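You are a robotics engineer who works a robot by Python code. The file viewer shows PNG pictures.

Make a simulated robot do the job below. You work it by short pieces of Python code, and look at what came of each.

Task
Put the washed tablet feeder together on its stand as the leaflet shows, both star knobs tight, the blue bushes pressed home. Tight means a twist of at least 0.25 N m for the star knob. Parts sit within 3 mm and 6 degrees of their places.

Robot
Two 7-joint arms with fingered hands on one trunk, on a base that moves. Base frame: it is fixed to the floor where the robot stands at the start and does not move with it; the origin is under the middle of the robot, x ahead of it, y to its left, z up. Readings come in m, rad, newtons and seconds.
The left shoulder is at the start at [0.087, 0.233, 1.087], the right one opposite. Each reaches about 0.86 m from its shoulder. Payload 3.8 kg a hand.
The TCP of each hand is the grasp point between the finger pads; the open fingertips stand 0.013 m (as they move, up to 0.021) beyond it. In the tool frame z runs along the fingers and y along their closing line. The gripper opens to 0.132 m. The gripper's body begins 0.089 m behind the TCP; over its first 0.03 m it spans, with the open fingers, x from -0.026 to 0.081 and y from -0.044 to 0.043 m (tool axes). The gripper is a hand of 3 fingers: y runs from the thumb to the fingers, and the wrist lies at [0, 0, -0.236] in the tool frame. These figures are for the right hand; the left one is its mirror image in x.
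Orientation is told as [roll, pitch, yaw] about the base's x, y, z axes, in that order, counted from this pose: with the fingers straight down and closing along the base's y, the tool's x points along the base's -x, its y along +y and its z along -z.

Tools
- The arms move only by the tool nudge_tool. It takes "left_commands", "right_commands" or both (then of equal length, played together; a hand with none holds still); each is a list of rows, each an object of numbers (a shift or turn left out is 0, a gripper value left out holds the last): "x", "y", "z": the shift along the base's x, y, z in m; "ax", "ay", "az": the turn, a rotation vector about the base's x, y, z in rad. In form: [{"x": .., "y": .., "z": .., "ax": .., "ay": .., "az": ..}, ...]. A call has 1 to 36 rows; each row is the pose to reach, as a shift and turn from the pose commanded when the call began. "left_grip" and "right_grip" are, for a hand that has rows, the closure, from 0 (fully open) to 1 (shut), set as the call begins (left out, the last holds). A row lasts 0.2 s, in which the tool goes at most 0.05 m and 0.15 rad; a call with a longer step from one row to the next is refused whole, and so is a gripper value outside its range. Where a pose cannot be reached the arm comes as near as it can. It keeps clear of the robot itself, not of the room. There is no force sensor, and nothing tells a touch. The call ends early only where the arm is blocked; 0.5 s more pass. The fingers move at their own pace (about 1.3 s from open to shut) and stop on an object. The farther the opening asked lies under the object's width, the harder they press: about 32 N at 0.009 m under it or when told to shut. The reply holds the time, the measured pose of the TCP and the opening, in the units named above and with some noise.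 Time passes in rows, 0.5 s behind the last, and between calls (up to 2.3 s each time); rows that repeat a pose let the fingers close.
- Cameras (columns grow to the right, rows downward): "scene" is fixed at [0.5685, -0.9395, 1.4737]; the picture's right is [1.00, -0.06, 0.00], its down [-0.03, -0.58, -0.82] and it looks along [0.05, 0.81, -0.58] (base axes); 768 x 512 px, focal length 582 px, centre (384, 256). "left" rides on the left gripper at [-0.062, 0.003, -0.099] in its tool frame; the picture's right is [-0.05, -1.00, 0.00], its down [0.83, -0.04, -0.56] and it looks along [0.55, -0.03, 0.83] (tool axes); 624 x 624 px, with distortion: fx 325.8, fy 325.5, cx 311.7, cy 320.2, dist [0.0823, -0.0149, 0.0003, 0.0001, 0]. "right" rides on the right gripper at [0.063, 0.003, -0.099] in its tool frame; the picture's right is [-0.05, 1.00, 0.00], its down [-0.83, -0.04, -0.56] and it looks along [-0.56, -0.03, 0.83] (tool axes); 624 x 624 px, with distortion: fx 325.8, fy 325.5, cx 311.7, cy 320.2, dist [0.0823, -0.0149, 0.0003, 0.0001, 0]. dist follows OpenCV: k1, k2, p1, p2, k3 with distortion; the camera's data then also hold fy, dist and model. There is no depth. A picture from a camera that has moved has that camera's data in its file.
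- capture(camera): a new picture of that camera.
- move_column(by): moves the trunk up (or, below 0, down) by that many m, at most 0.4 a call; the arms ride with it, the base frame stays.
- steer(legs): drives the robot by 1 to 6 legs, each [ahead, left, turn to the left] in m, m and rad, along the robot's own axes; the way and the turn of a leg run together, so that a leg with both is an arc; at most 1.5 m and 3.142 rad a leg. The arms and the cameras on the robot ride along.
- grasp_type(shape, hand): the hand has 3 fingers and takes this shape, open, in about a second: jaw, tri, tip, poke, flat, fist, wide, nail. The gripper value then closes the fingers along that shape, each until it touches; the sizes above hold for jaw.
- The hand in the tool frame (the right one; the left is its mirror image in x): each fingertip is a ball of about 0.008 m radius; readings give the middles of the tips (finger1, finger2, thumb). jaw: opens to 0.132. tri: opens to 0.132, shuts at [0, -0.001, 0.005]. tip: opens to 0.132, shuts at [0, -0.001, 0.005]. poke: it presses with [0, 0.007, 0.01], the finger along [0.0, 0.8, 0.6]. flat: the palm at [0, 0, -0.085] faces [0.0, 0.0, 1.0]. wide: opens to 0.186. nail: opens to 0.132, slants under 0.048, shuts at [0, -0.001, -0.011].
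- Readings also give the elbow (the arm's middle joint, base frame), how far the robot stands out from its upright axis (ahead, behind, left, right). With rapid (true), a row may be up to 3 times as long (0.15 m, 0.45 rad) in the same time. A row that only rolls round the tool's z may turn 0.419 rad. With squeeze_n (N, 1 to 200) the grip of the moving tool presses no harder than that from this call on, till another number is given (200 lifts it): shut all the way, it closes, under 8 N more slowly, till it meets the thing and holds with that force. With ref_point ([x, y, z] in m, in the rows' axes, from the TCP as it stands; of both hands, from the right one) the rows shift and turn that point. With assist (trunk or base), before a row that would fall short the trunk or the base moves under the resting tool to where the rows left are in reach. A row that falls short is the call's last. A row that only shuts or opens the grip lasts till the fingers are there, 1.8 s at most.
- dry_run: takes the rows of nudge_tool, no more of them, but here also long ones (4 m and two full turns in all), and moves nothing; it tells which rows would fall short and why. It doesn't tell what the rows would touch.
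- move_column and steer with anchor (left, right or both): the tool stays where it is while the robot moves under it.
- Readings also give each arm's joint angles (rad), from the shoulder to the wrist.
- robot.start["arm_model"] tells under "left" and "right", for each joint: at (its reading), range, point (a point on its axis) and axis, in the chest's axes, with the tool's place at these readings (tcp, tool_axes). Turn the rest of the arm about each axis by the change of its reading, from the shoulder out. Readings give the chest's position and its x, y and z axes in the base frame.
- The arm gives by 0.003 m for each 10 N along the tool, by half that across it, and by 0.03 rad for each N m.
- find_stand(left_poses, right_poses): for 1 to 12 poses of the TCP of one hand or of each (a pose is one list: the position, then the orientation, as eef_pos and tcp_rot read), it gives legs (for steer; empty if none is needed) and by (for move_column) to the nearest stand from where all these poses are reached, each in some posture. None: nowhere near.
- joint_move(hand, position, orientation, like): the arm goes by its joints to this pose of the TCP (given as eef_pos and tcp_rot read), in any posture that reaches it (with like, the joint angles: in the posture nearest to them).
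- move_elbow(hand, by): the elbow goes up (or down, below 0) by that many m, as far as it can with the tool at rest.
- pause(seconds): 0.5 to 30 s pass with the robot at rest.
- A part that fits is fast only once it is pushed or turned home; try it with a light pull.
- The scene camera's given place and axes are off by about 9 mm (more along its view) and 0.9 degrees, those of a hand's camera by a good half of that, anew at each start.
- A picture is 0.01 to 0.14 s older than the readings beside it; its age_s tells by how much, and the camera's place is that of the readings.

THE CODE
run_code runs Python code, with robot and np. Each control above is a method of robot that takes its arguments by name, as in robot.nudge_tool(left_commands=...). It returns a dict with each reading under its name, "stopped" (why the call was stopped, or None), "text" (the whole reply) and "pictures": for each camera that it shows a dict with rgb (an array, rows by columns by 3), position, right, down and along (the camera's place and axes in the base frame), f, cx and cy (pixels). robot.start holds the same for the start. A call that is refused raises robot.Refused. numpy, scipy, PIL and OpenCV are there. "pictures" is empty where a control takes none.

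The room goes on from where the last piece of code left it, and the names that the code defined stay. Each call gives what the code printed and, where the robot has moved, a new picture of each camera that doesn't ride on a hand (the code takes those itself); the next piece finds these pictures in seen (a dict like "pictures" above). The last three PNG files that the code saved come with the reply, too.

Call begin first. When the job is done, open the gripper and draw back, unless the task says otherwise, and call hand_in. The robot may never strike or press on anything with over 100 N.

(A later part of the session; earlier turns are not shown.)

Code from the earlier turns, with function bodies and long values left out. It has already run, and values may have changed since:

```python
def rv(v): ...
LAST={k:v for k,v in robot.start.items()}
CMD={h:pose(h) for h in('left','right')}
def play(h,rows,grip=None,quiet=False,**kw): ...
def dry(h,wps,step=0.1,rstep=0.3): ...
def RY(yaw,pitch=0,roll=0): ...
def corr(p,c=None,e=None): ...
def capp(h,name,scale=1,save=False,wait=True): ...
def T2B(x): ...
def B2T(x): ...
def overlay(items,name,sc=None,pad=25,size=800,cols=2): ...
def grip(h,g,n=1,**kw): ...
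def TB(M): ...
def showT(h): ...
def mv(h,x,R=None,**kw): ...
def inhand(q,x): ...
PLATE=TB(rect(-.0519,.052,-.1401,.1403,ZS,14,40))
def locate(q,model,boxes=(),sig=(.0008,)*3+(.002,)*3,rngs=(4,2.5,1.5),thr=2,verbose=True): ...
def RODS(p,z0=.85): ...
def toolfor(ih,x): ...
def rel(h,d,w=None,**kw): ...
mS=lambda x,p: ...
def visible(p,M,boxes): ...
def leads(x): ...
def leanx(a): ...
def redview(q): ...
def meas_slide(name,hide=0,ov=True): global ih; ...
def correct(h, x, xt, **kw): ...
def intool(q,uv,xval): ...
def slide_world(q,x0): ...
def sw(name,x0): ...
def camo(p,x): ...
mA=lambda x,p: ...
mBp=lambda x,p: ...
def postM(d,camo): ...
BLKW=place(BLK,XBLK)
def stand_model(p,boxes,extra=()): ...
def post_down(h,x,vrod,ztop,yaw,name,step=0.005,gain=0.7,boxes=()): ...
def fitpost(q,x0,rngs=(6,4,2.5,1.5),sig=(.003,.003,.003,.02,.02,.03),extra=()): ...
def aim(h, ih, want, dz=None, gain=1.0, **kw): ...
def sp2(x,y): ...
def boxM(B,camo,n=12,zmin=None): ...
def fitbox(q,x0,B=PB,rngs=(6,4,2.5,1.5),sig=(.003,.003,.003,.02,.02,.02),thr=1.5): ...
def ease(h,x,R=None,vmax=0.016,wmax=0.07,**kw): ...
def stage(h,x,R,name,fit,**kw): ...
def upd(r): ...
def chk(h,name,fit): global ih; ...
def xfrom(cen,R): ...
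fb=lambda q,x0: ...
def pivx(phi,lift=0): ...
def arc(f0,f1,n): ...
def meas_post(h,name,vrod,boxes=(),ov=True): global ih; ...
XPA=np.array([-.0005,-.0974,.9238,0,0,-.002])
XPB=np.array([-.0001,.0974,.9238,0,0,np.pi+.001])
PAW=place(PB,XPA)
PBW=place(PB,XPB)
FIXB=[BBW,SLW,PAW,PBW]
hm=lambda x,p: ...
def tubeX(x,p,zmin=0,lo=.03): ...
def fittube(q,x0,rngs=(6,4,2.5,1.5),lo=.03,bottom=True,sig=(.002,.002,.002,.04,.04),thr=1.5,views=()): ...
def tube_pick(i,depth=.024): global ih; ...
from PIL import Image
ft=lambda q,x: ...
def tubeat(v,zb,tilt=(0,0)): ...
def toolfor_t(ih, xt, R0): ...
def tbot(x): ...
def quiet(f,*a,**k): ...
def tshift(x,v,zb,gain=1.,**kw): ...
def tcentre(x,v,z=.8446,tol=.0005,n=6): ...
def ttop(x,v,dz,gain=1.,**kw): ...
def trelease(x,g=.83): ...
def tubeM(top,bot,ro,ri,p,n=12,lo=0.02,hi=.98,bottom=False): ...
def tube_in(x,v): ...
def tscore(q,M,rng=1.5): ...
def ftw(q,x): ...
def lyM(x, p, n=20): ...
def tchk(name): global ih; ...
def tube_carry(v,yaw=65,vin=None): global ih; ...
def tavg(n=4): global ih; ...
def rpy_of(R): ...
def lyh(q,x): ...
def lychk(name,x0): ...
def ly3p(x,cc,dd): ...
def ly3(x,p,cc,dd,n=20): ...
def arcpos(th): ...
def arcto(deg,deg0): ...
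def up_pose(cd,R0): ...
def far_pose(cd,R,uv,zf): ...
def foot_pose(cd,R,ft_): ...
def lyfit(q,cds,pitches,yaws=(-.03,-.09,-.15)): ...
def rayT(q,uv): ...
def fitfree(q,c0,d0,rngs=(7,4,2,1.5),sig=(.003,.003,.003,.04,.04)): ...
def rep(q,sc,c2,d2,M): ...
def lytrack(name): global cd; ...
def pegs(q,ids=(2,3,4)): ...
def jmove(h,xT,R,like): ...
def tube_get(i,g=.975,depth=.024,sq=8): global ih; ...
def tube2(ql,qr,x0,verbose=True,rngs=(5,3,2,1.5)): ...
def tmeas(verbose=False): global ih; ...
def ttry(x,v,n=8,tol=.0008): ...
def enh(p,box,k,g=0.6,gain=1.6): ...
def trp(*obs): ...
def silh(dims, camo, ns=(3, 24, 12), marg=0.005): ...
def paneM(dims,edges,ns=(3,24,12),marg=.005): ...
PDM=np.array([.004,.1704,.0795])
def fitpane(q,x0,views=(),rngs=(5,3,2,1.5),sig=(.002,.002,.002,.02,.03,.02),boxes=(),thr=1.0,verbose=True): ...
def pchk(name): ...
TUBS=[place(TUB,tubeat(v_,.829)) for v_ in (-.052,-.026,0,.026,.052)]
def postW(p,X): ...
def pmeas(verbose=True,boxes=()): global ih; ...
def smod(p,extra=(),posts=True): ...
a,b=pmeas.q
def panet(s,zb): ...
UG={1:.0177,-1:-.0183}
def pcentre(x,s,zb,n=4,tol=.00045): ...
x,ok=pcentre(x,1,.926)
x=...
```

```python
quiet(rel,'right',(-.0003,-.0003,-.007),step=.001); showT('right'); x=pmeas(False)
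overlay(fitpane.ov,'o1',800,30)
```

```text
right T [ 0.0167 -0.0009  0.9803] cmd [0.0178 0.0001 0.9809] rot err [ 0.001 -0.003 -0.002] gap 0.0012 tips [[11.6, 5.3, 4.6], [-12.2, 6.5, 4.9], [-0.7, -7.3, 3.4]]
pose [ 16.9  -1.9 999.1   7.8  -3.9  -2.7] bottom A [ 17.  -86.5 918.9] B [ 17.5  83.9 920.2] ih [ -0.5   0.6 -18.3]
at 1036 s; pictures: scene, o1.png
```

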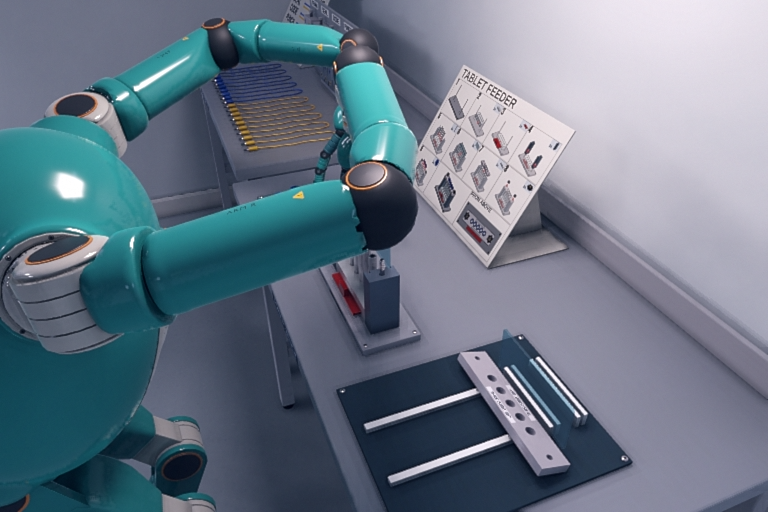

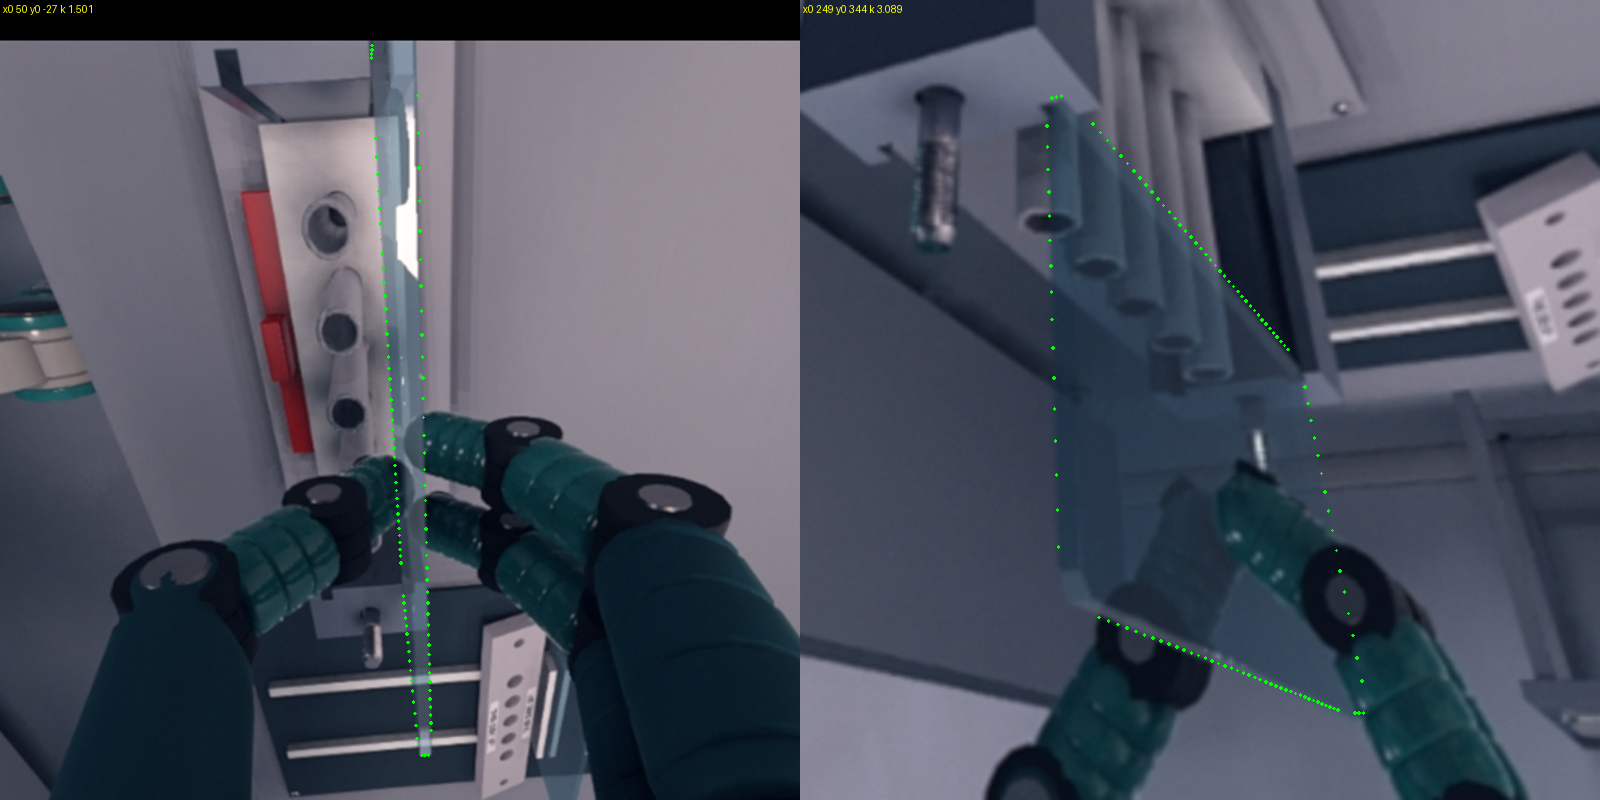

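```python
quiet(rel,'right',(.0006,.001,-.015),step=.003); showT('right'); x=pmeas(False,boxes=())
quiet(rel,'right',((UG[1]-x[0])*.6,-x[1]*.6,.9445-B2T(CMD['right'][0])[2]),step=.003); showT('right'); x=pmeas(False)
overlay(fitpane.ov,'o1',800,60)
```

```text
right T [0.0177 0.0012 0.9645] cmd [0.0184 0.0011 0.9659] rot err [ 0.001 -0.003 -0.003] gap 0.0012 tips [[11.6, 5.3, 4.6], [-12.2, 6.5, 4.9], [-0.7, -7.3, 3.4]]
pose [ 17.9  -0.  981.8  17.3   2.9  -5.9] bottom A [ 17.1 -83.8 900.9] B [ 18.2  86.5 903.8] ih [ -0.4   0.8 -17.7]
right T [0.0186 0.0005 0.942 ] cmd [0.0183 0.0011 0.9445] rot err [ 0.001 -0.003 -0.002] gap 0.0012 tips [[11.6, 5.3, 4.6], [-12.2, 6.5, 4.9], [-0.7, -7.3, 3.4]]
pose [ 18.5   2.5 961.9  -3.9   7.1  -2.8] bottom A [ 17.7 -83.  882.7] B [ 18.1  87.4 882. ] ih [  1.8   0.8 -18.8]
at 1043 s; pictures: scene, o1.png
```

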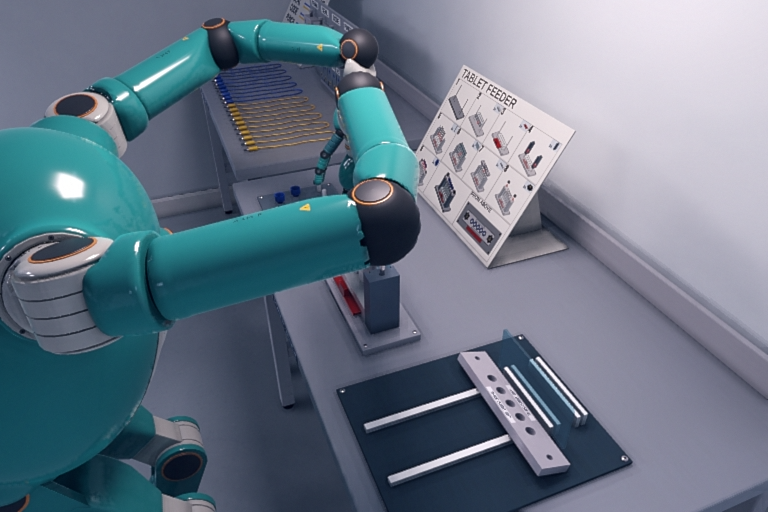

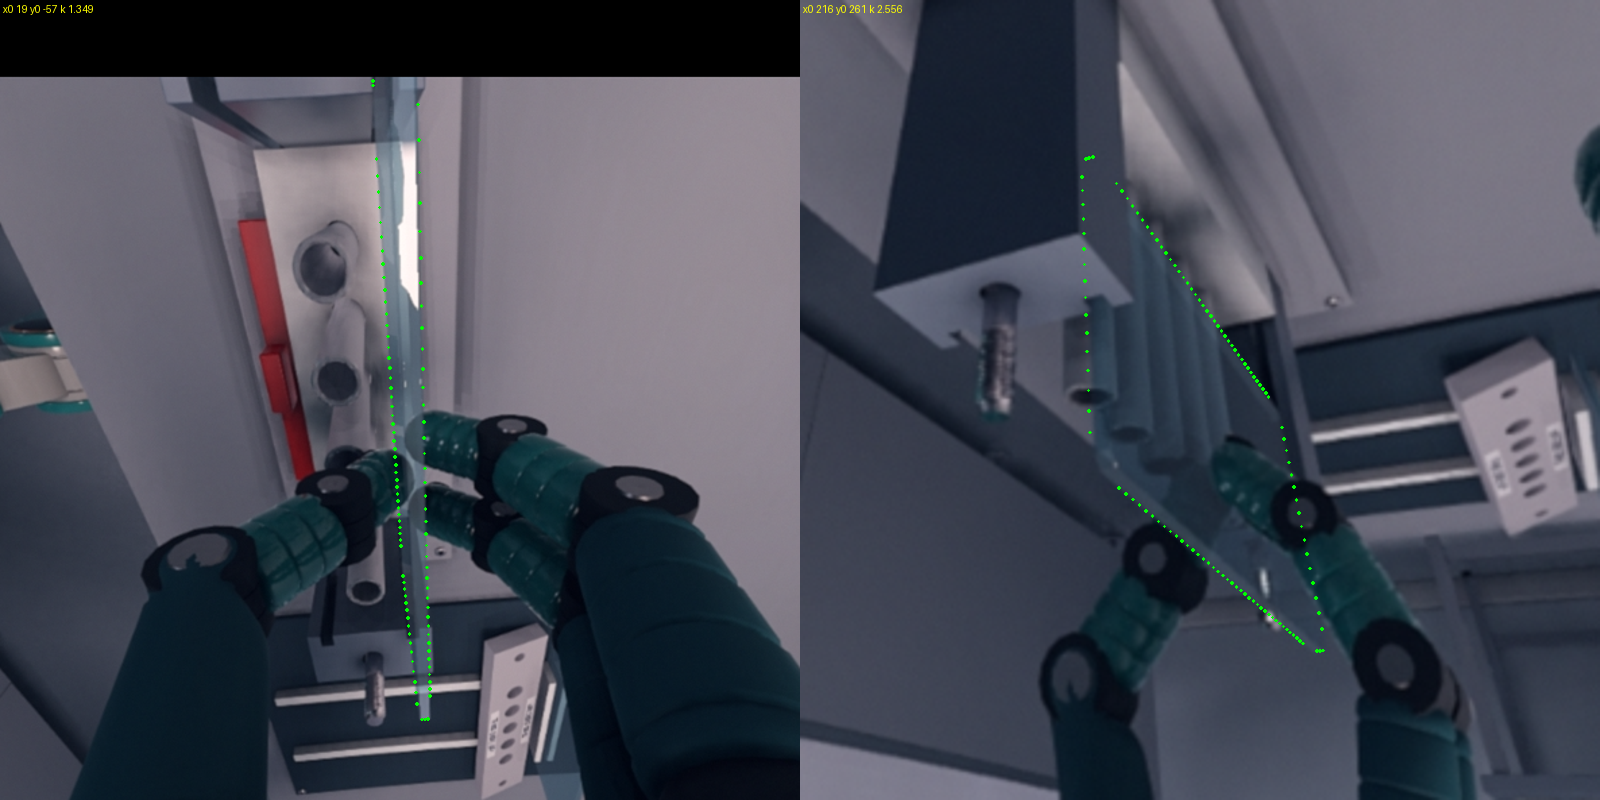

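```python
ims=[]
play('right',[CMD['right']]*2,None,quiet=True,squeeze_n=1)
for k in range(4):
    p=capp('left','sl'); ims.append(p['rgb'][330:560,280:500]); print(LAST['time'],LAST['right_finger_gap'],LAST['right_fingertips'])
    r=robot.pause(seconds=1); upd(r)
Image.fromarray(np.hstack(ims)).resize((1760,460),Image.BICUBIC).save('o1.png')
```

```text
1044.4 0.0012 [[0.0115, 0.008, 0.0054], [-0.012, 0.0079, 0.0052], [-0.0004, -0.0099, 0.0037]]
1046.0 0.0001 [[0.0109, 0.0087, 0.0059], [-0.0117, 0.0086, 0.0062], [-0.0004, -0.0099, 0.0037]]
1047.6 0.0001 [[0.0109, 0.0087, 0.0059], [-0.0117, 0.0086, 0.0062], [-0.0004, -0.0099, 0.0037]]
1049.2 0.0001 [[0.0109, 0.0087, 0.0059], [-0.0117, 0.0086, 0.0062], [-0.0004, -0.0099, 0.0037]]
at 1050 s; pictures: scene, o1.png
```

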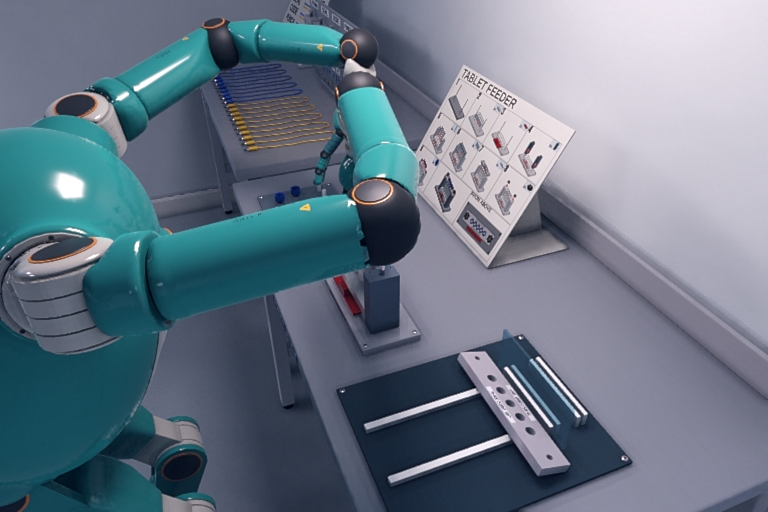

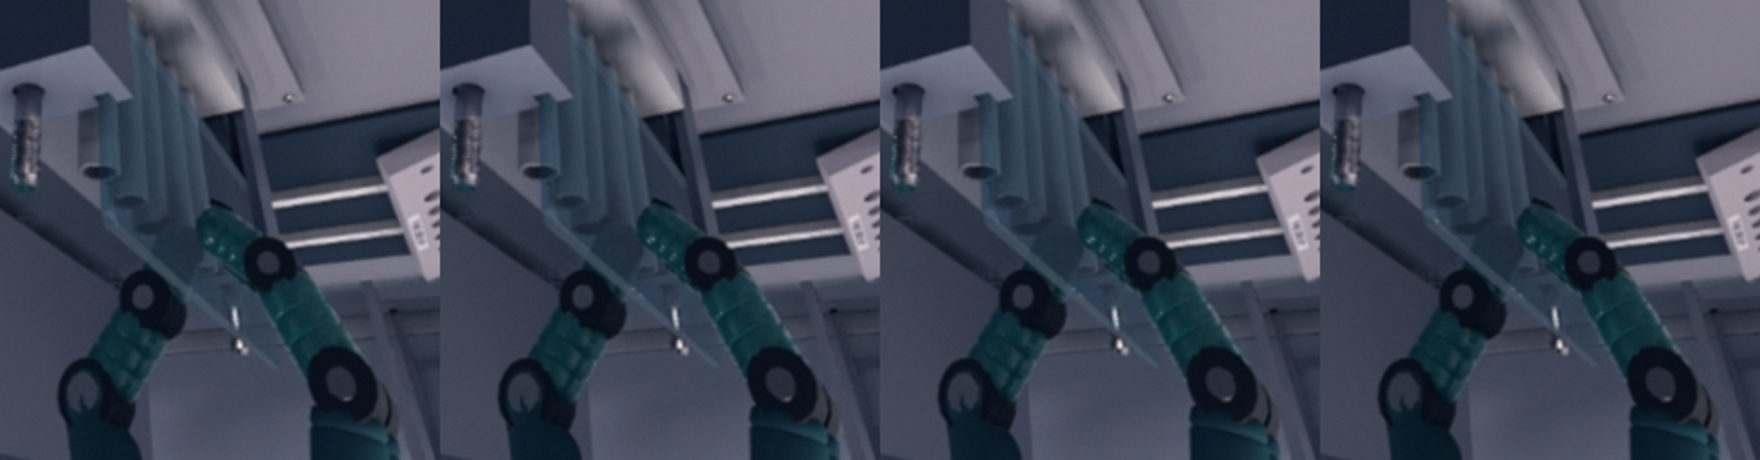

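```python
grip('right',.94,n=3,squeeze_n=200); r=robot.pause(seconds=1); upd(r); print(LAST['right_finger_gap'])
c=B2T(CMD['right'][0]); ease('right',(c[0],c[1],.99),RY(-90),vmax=.015); grip('right',.3,n=3); r=robot.pause(seconds=.6); upd(r)
qr=corr(capp('right','pe1')); ql=corr(capp('left','pe1l'))
a=locate(qr,smod,sig=(.001,)*3+(.003,)*3,rngs=(5,3,2,1.5)); b=locate(ql,smod,sig=(.001,)*3+(.003,)*3,rngs=(5,3,2,1.5))
xP1=fitpane(a,panet(1,.8435),[b],boxes=[PAW,PBW],sig=(.001,.001,.002,.01,.01,.005))
overlay(fitpane.ov,'o1',800,60)
```

```text
0.0078
right T [0.0183 0.0025 0.9886] cmd [0.0183 0.0011 0.99  ] rot err [ 0.003 -0.    -0.002] gap 0.0073 tips [[12.4, 11.9, 6.4], [-12.3, 11.6, 5.5], [0.2, -14.3, 3.9]]
loc n 260 med 0.15 e [ 0.2 -0.1 -0.1  1.2 -2.   1.3] sd [0.19 0.29 0.21 1.45 0.74 0.48]
loc n 286 med 0.22 e [ 0.2  0.4  1.2  1.5 -2.9 -0.9] sd [0.25 0.18 0.21 0.72 1.06 0.59]
n 85 med 0.16 in 0.73 x mm [ 17.6   0.  923.6  -6.2   2.8   2. ] sd [0.08 1.   0.53 8.   2.23 1.72]
at 1058 s; pictures: scene, o1.png
```

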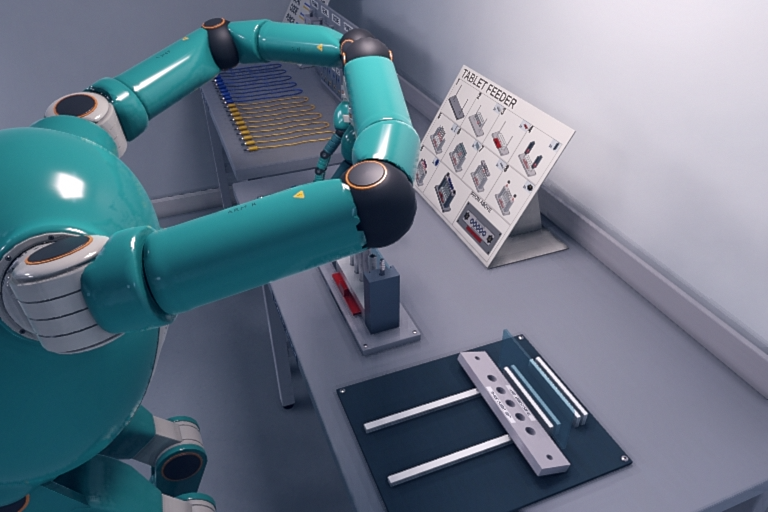

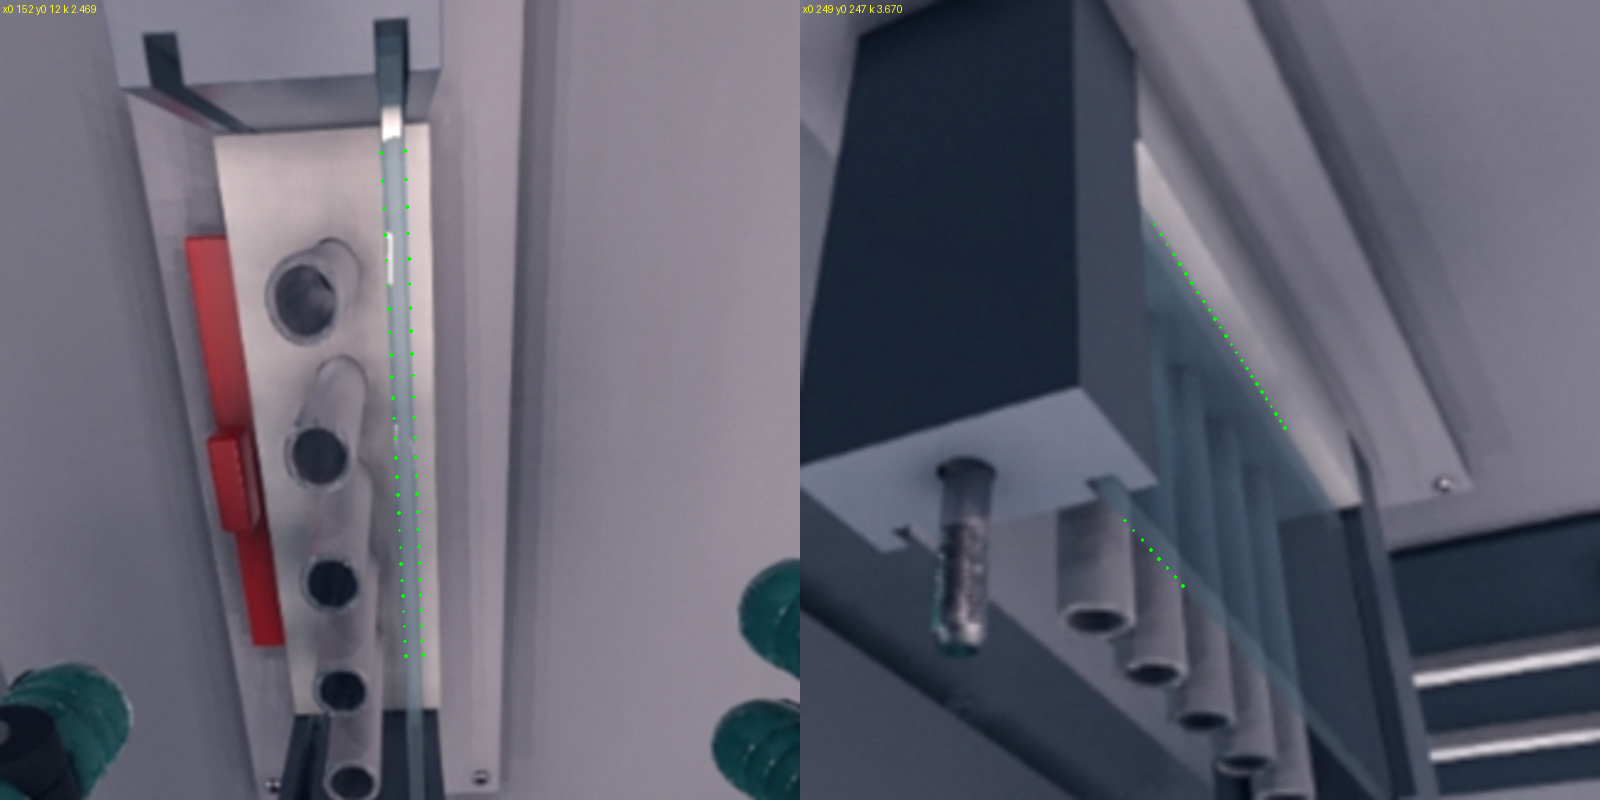

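```python
quiet(ease,'left',(.0,.22,1.0),RY(90,15),vmax=.03,wmax=.12)
xp=np.array([.1397,-.3303,.884,0,0,0])
quiet(ease,'right',(.06,-.15,1.0),RY(-90),vmax=.04,grip=.85)
quiet(ease,'right',(xp[0],xp[1],.94),RY(-90),vmax=.035)
ease('right',(xp[0]+.0005,xp[1],.905),vmax=.015); r=robot.pause(seconds=.6); upd(r)
q=corr(capp('right','pb1')); x=fitpane(q,xp,sig=(.002,.0003,.0003,.001,.003,.01)); ih=inhand(q,x); print(ih[0])
mv('right',(xp[0]+.0005+(ih[0][1]+.0008)*.6,xp[1],.871),step=.006); r=robot.pause(seconds=.6); upd(r)
q=corr(capp('right','pb2')); x=fitpane(q,xp,sig=(.002,.0003,.0003,.001,.003,.01)); ih=inhand(q,x); print(ih[0])
if abs(ih[0][1]+.0008)>.0008: rel('right',((ih[0][1]+.0008)*.8,0,0))
grip('right',1,squeeze_n=200); r=robot.pause(seconds=.6); upd(r); showT('right')
q0=corr(capp('right','pb3')); ih=inhand(q0,x)
ease('right',B2T(CMD['right'][0])+[0,0,.010],vmax=.005); r=robot.pause(seconds=.6); upd(r)
q1=corr(capp('right','pb4'))
Image.fromarray(np.hstack([q0['rgb'],q1['rgb']])).save('now0.png')
```

```text
right T [ 0.1404 -0.3312  0.9047] cmd [ 0.1402 -0.3303  0.905 ] rot err [ 0.003 -0.    -0.002] gap 0.021 tips [[11.5, 18.6, 5.1], [-11.4, 18.7, 5.3], [-0.1, -18.8, 4.4]]
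n 83 med 0.51 in 0.6 x mm [ 139.5 -329.7  884.     0.2   -0.    -0.8] sd [0.04 0.42 0.3  1.04 3.   0.76]
[ 0.0009 -0.0011  0.021 ]
right T [ 0.1421 -0.3312  0.8699] cmd [ 0.14   -0.3303  0.871 ] rot err [ 0.001 -0.    -0.002] gap 0.021 tips [[11.5, 18.6, 5.1], [-11.4, 18.7, 5.3], [-0.1, -18.8, 4.4]]
n 82 med 0.47 in 0.56 x mm [ 139.4 -326.2  884.1    0.1    0.    -0.5] sd [0.03 0.56 0.33 1.02 3.   0.65]
[ 0.0048 -0.0016 -0.0138]
right T [ 0.1422 -0.3311  0.8698] cmd [ 0.14   -0.3303  0.871 ] rot err [ 0.001 -0.    -0.002] gap 0.0014 tips [[11.8, 6.8, 4.7], [-11.5, 6.9, 4.8], [-0.6, -6.8, 3.4]]
right T [ 0.1401 -0.3316  0.8798] cmd [ 0.14   -0.3303  0.881 ] rot err [ 0.003 -0.002 -0.002] gap 0.0014 tips [[11.8, 6.8, 4.7], [-11.5, 6.9, 4.8], [-0.6, -6.8, 3.4]]
at 1074 s; pictures: scene, now0.png
```

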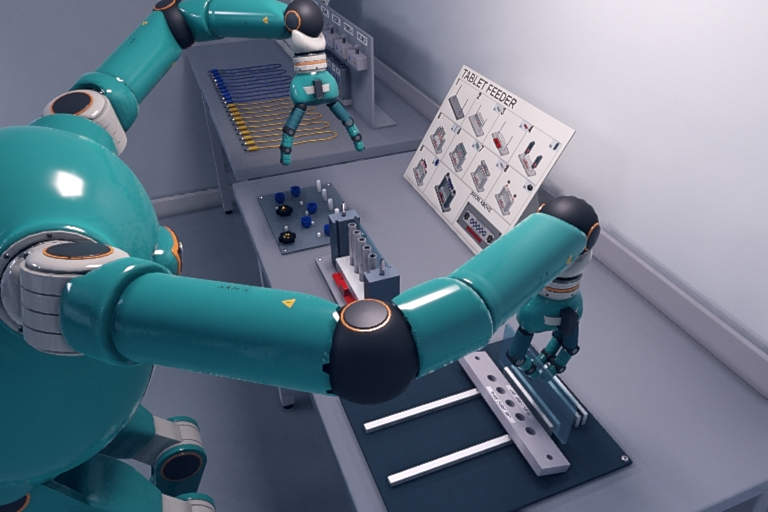

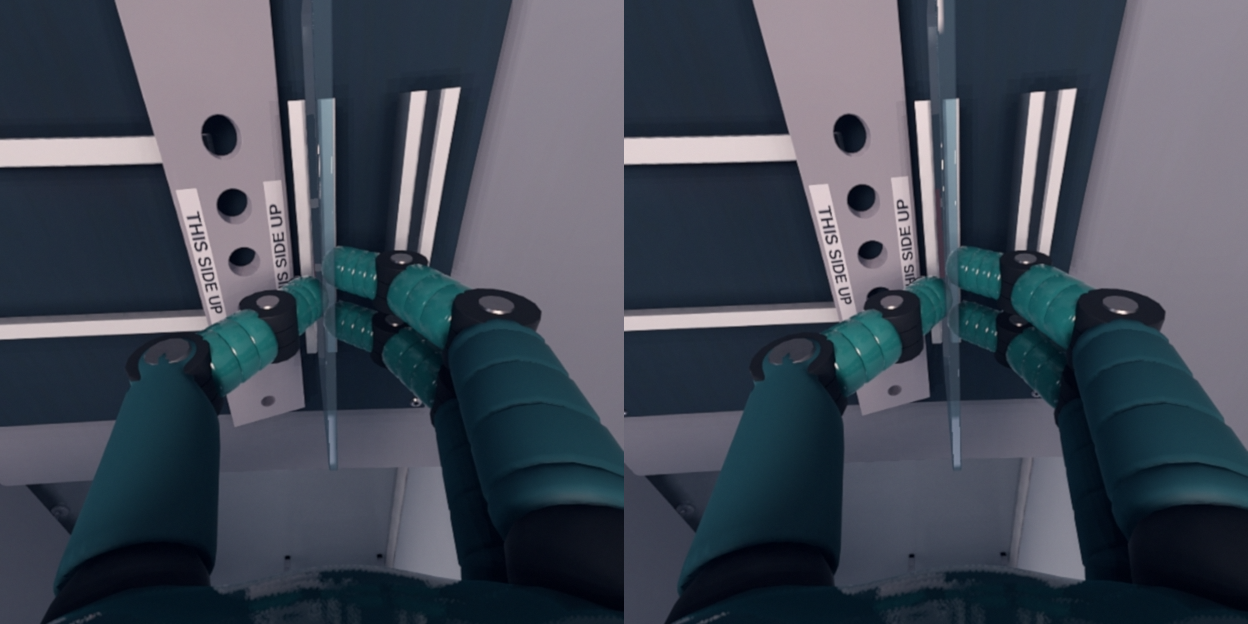

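```python
ih=inhand(q0,np.array([.1428,-.3303,.886,0,.047,0])); print(ih[0])
pchk.ims=[q0['rgb'][400:500,295:365],q1['rgb'][400:500,295:365]]
for xx,vm in [((.141,-.3303,.903),.006),((.143,-.25,.903),.015),((.14,-.15,.903),.02),((.10,-.0,.903),.02)]:
    quiet(ease,'right',xx,vmax=vm); q=pchk('pc')
xT,R=toolfor(ih,panet(-1,.957))
quiet(ease,'right',(.085,xT[1],xT[2]),R,vmax=.018); q=pchk('pc')
Image.fromarray(np.hstack(pchk.ims)).resize((70*len(pchk.ims)*3,300),Image.BICUBIC).save('o1.png')
Image.fromarray(q['rgb']).save('now0.png')
```

```text
[ 0.0007  0.0017 -0.0159]
pc 0.0014 [[0.0118, 0.0068, 0.0047], [-0.0122, 0.0072, 0.0046], [-0.0006, -0.0068, 0.0034]]
pc 0.0014 [[0.0118, 0.0068, 0.0047], [-0.0122, 0.0072, 0.0046], [-0.0006, -0.0068, 0.0034]]
pc 0.002 [[0.0118, 0.0068, 0.0036], [-0.0122, 0.0072, 0.0046], [-0.0006, -0.0068, 0.0034]]
pc 0.002 [[0.0118, 0.0068, 0.0036], [-0.0122, 0.0072, 0.0046], [-0.0006, -0.0068, 0.0034]]
pc 0.0011 [[0.0118, 0.0068, 0.0036], [-0.0122, 0.0072, 0.0046], [-0.0006, -0.0068, 0.0034]]
at 1089 s; pictures: scene, o1.png, now0.png
```

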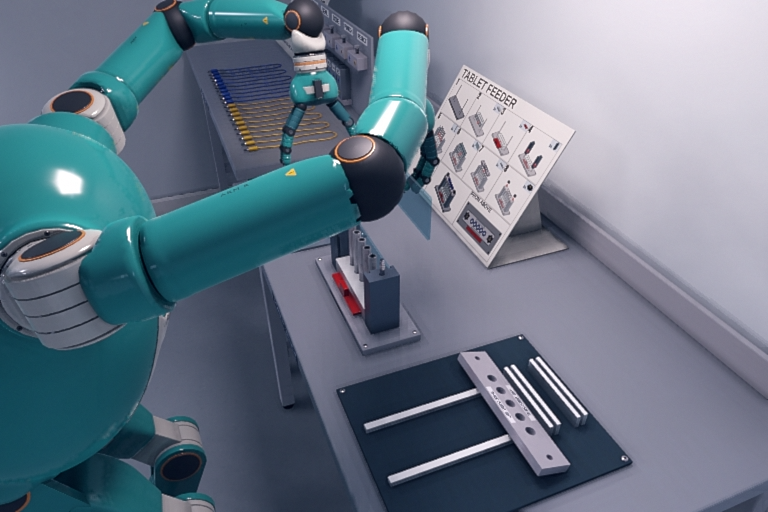

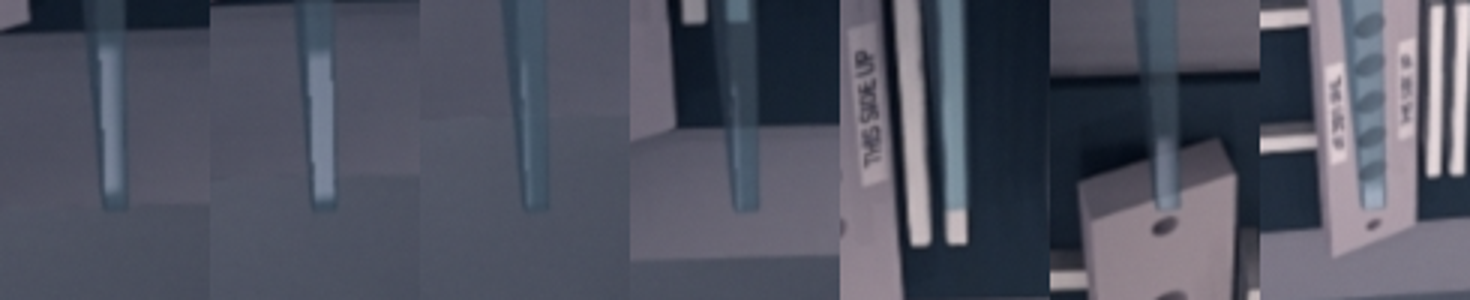

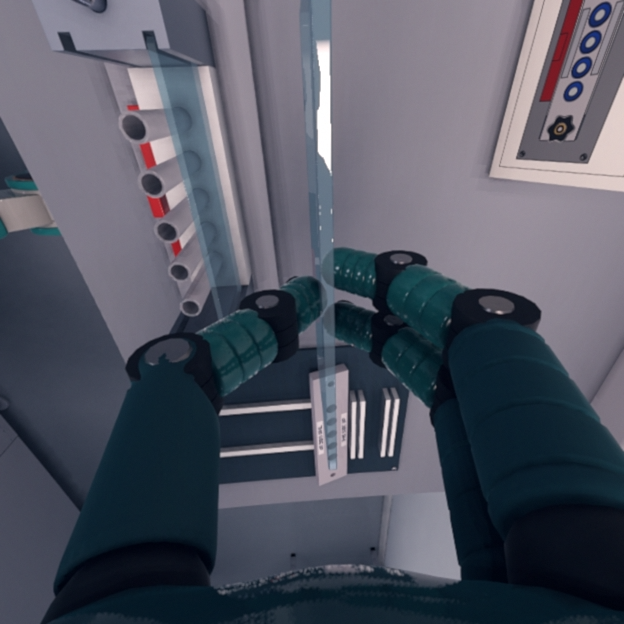

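```python
quiet(ease,'right',xT,R,vmax=.014); q=pchk('pc')
xT2,R=toolfor(ih,panet(-1,.935)); quiet(ease,'right',xT2,R,vmax=.008)
Rl=RY(120,15); xl_=np.array([-.05,.165,.96])
t=dry('left',[(T2B((-.05,.22,.99)),Rl),(T2B(xl_),Rl)]); print(t[:150])
if t.startswith('every'):
    quiet(ease,'left',(-.05,.22,.99),Rl,vmax=.03,wmax=.12); ease('left',xl_,vmax=.02)
    pmeas.rngs=(8,5,3,2,1.5); x=pmeas()
    a,b=pmeas.q; x=fitpane(a,x,[b],rngs=(4,2.5,1.5)); ih=inhand(a,x); pmeas.rngs=(5,3,2,1.5)
    overlay(fitpane.ov,'o1',800,30)
```

```text
pc 0.0011 [[0.0118, 0.0068, 0.0036], [-0.0122, 0.0072, 0.0046], [-0.0006, -0.0068, 0.0034]]
every row is in reach
left fingertips at the last pose, as now bent (base frame): [[0.428, -0.004, 0.952], [0.445, -0.02, 0.958], [0.538, 0.097, 0.956
left T [-0.05    0.1662  0.9596] cmd [-0.05   0.165  0.96 ] rot err [ 0.001  0.005 -0.004] gap 0.1314 tips [[-12.1, 74.6, 4.9], [11.5, 74.2, 5.4], [-0.9, -75.0, 4.1]]
loc n 207 med 0.14 e [-0.5 -0.6 -0.4  1.2 -0.6  1.8] sd [0.22 0.36 0.23 1.72 0.83 0.66]
loc n 260 med 0.25 e [-0.8  0.2  1.1  0.1  0.2  1.2] sd [0.26 0.18 0.23 0.78 1.03 0.67]
n 193 med 0.19 in 0.82 x mm [ -18.5   -0.5 1013.8    7.8    2.7    2.6] sd [0.05 0.18 0.04 1.   0.83 0.55]
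pose [ -18.5   -0.5 1013.8    7.8    2.7    2.6] bottom A [-18.5 -85.1 933.6] B [-18.9  85.3 934.9] ih [  2.    0.8 -16.5]
n 193 med 0.19 in 0.81 x mm [ -18.5   -0.5 1013.8    7.8    2.7    2.6] sd [0.05 0.18 0.04 1.   0.83 0.55]
at 1098 s; pictures: scene, o1.png
```

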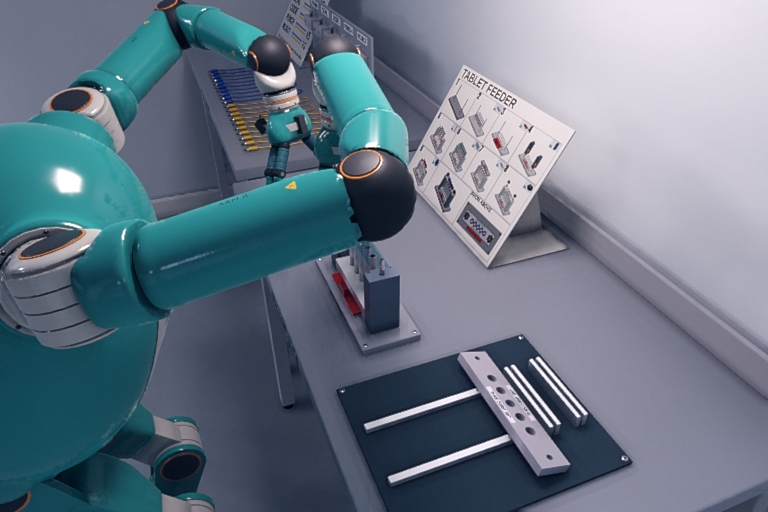

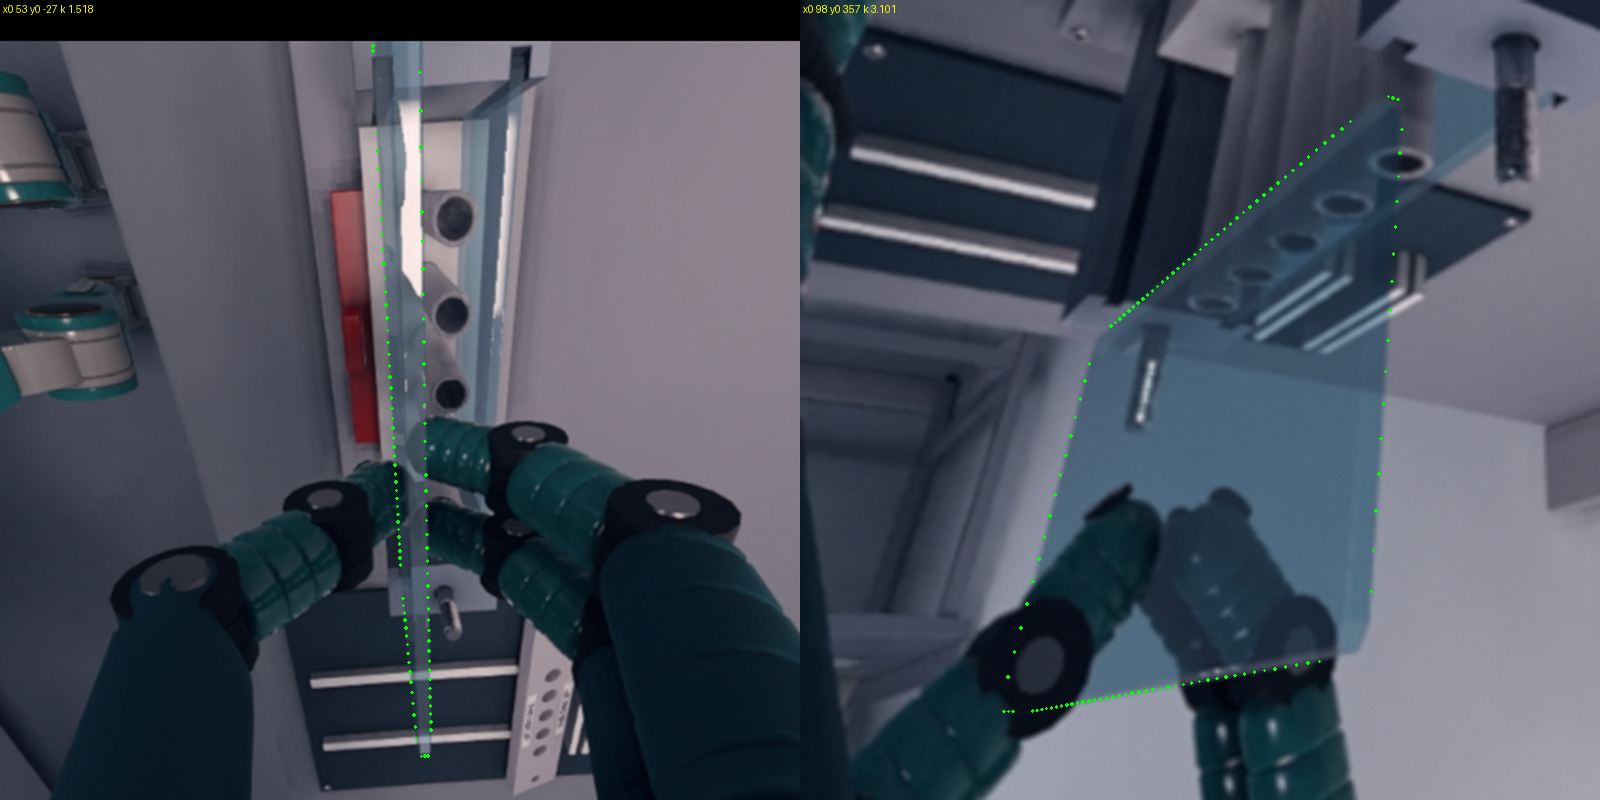

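```python
x,ok=pcentre(x,-1,.926,n=3,tol=.0007); print(ok)
if ok:
    quiet(rel,'right',(0,0,-.007),step=.001); showT('right'); x=pmeas(False)
overlay(fitpane.ov,'o1',800,30)
```

```text
pose [ -19.     0.6 1005.3    8.1    3.5    2.3] bottom A [-19.1 -84.  925.1] B [-19.5  86.4 926.5] ih [  1.9   0.8 -16.4]
pose [ -18.1   -1.4 1006.4    8.2    2.8   -5.6] bottom A [-18.8 -85.9 926.2] B [-17.8  84.5 927.6] ih [  2.    0.8 -16.3]
True
right T [-0.0171 -0.0024  0.983 ] cmd [-0.0181 -0.0018  0.9834] rot err [ 0.003  0.002 -0.001] gap 0.0016 tips [[11.8, 6.8, 3.6], [-12.2, 7.2, 4.6], [-0.6, -6.8, 3.4]]
pose [-17.6  -1.4 999.5  59.   -0.5  -2.5] bottom A [-17.8 -81.8 915.1] B [-17.4  88.3 925.2] ih [  1.2   0.6 -16.7]
at 1107 s; pictures: scene, o1.png
```

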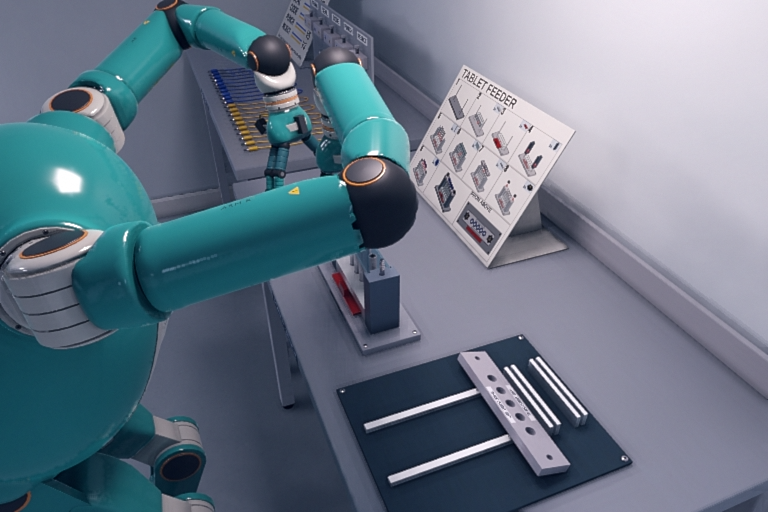

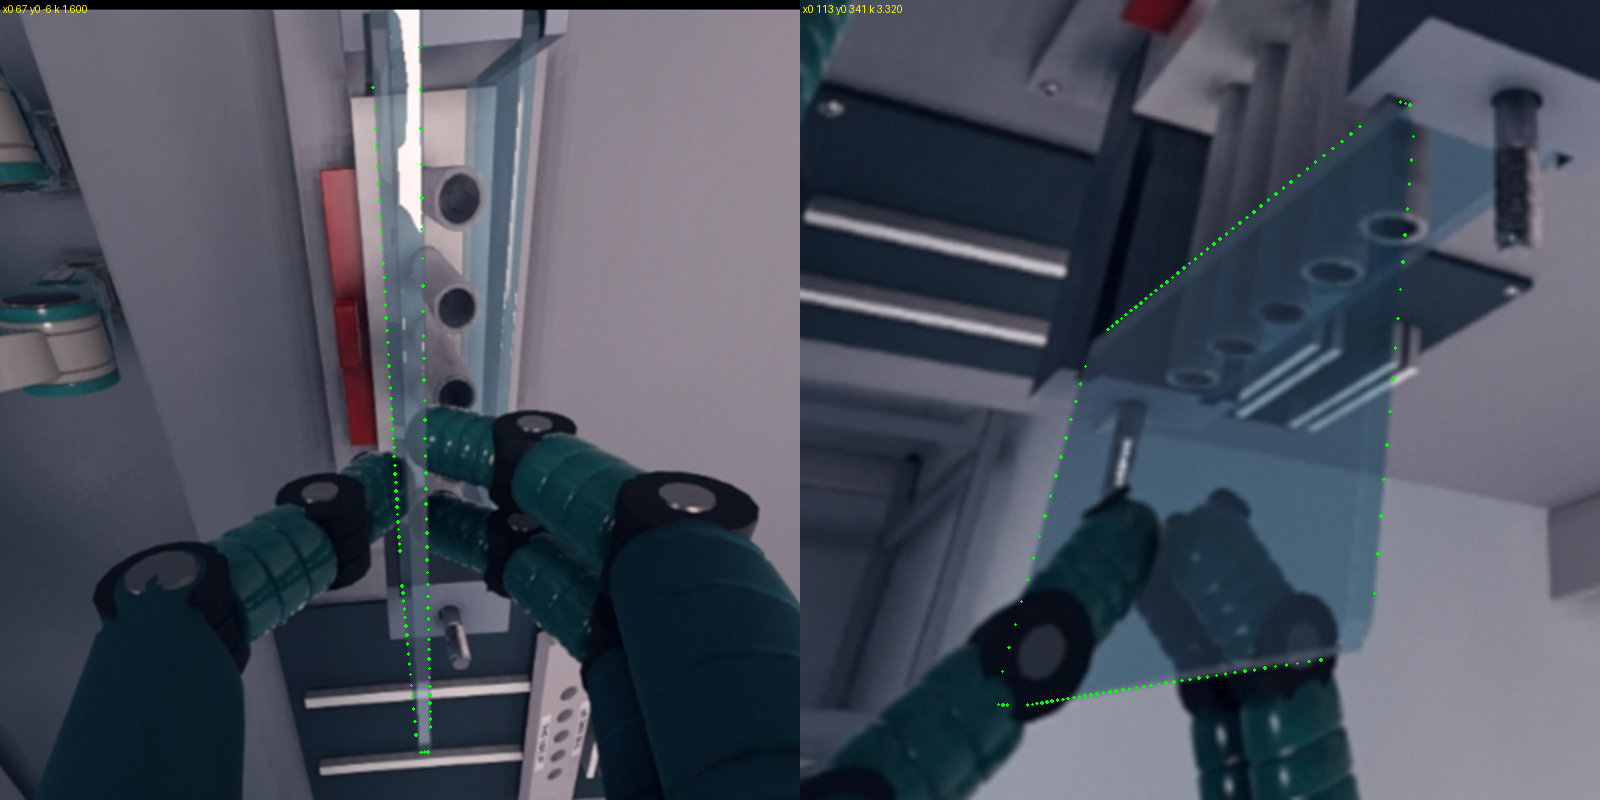

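```python
def ends(x):
    R=rv(x[3:6]); return x[:3]+R@[0,-PDM[1]/2,-PDM[2]],x[:3]+R@[0,PDM[1]/2,-PDM[2]]
quiet(rel,'right',(0,0,.002),step=.001)
quiet(rel,'right',(-.0007,-.0028,0),step=.001); x=pmeas(False)
for k in range(3):
    A,B=ends(x); eu=B[0]+.0183; ev=(A[1]+B[1])/2
    if abs(eu)<.0004 and abs(ev)<.001: break
    quiet(rel,'right',(-eu*.6,-ev*.6,0),step=.001); x=pmeas(False)
overlay(fitpane.ov,'o1',800,30)
```

```text
pose [-18.8  -3.9 999.9  25.3  -1.   -2.6] bottom A [-18.9 -87.1 918.3] B [-18.5  83.3 922.6] ih [  1.3   0.7 -16.7]
pose [ -18.4   -2.1 1000.7   11.6    0.6   -5. ] bottom A [-18.9 -86.4 920.2] B [-18.   84.  922.2] ih [  2.1   0.7 -16.7]
pose [ -18.3   -2.2 1000.7   11.8    1.3   -5.2] bottom A [-18.9 -86.5 920.2] B [-18.   83.9 922.2] ih [  2.    0.7 -16.6]
pose [ -18.    -1.4 1000.5   11.3    2.4   -5.4] bottom A [-18.6 -85.7 920.1] B [-17.7  84.7 922. ] ih [  1.9   0.7 -16.7]
at 1116 s; pictures: scene, o1.png
```

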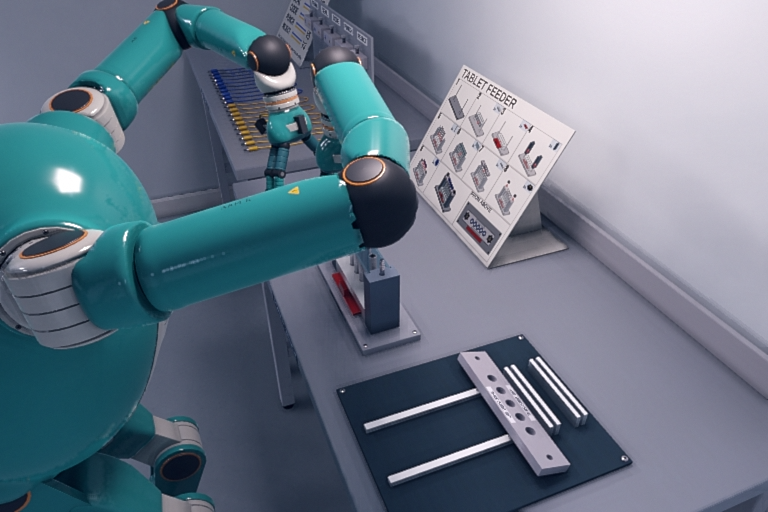

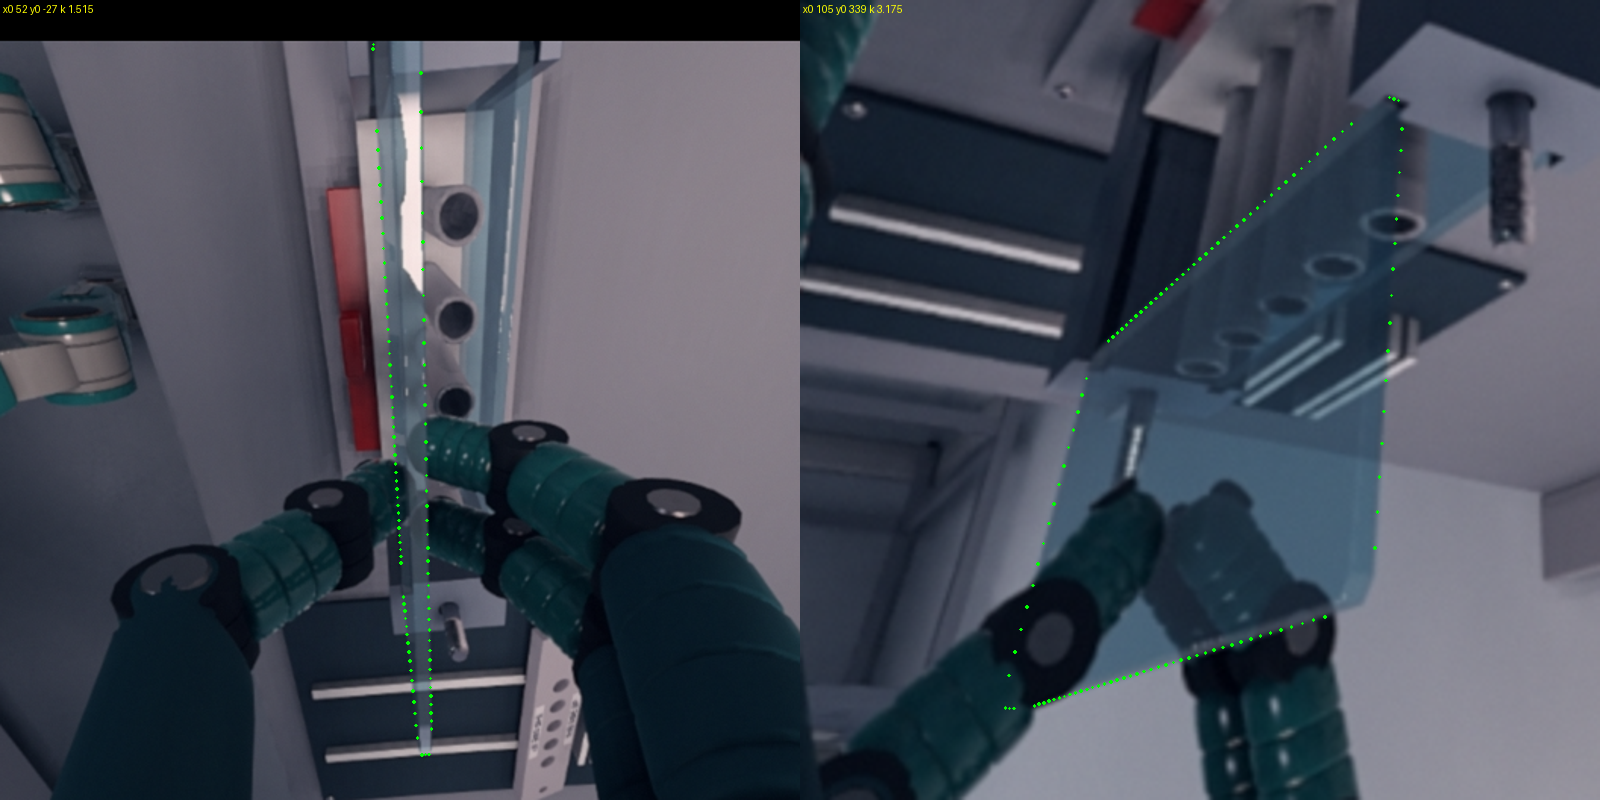

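```python
quiet(rel,'right',(-.0002,.0003,-.008),step=.0015); x=pmeas(False)
if abs(x[3])<.025:
    quiet(rel,'right',((UG[-1]-x[0])*.6,-x[1]*.6,-.015),step=.003); x=pmeas(False)
    quiet(rel,'right',((UG[-1]-x[0])*.6,-x[1]*.5,.9425-B2T(CMD['right'][0])[2]),step=.003); showT('right'); x=pmeas(False)
overlay(fitpane.ov,'o1',800,60)
```

```text
pose [-19.1  -0.9 993.5  11.3  -4.   -1.4] bottom A [-18.9 -85.2 913.1] B [-18.6  85.2 915. ] ih [  1.7   0.7 -16.5]
pose [-18.9   0.5 977.3   5.7  -2.7  -1.8] bottom A [-18.9 -84.2 897.3] B [-18.6  86.2 898.3] ih [  2.9   0.8 -16.3]
right T [-0.0181 -0.0036  0.941 ] cmd [-0.0184 -0.0013  0.9425] rot err [-0.001  0.001  0.001] gap 0.0015 tips [[11.8, 6.8, 3.6], [-12.2, 7.2, 4.6], [-0.3, -7.0, 2.6]]
pose [-17.8  -0.6 957.7   4.7   6.3  -2.4] bottom A [-18.6 -85.4 877.9] B [-18.1  85.  878.6] ih [  2.1   0.8 -16.8]
at 1126 s; pictures: scene, o1.png
```

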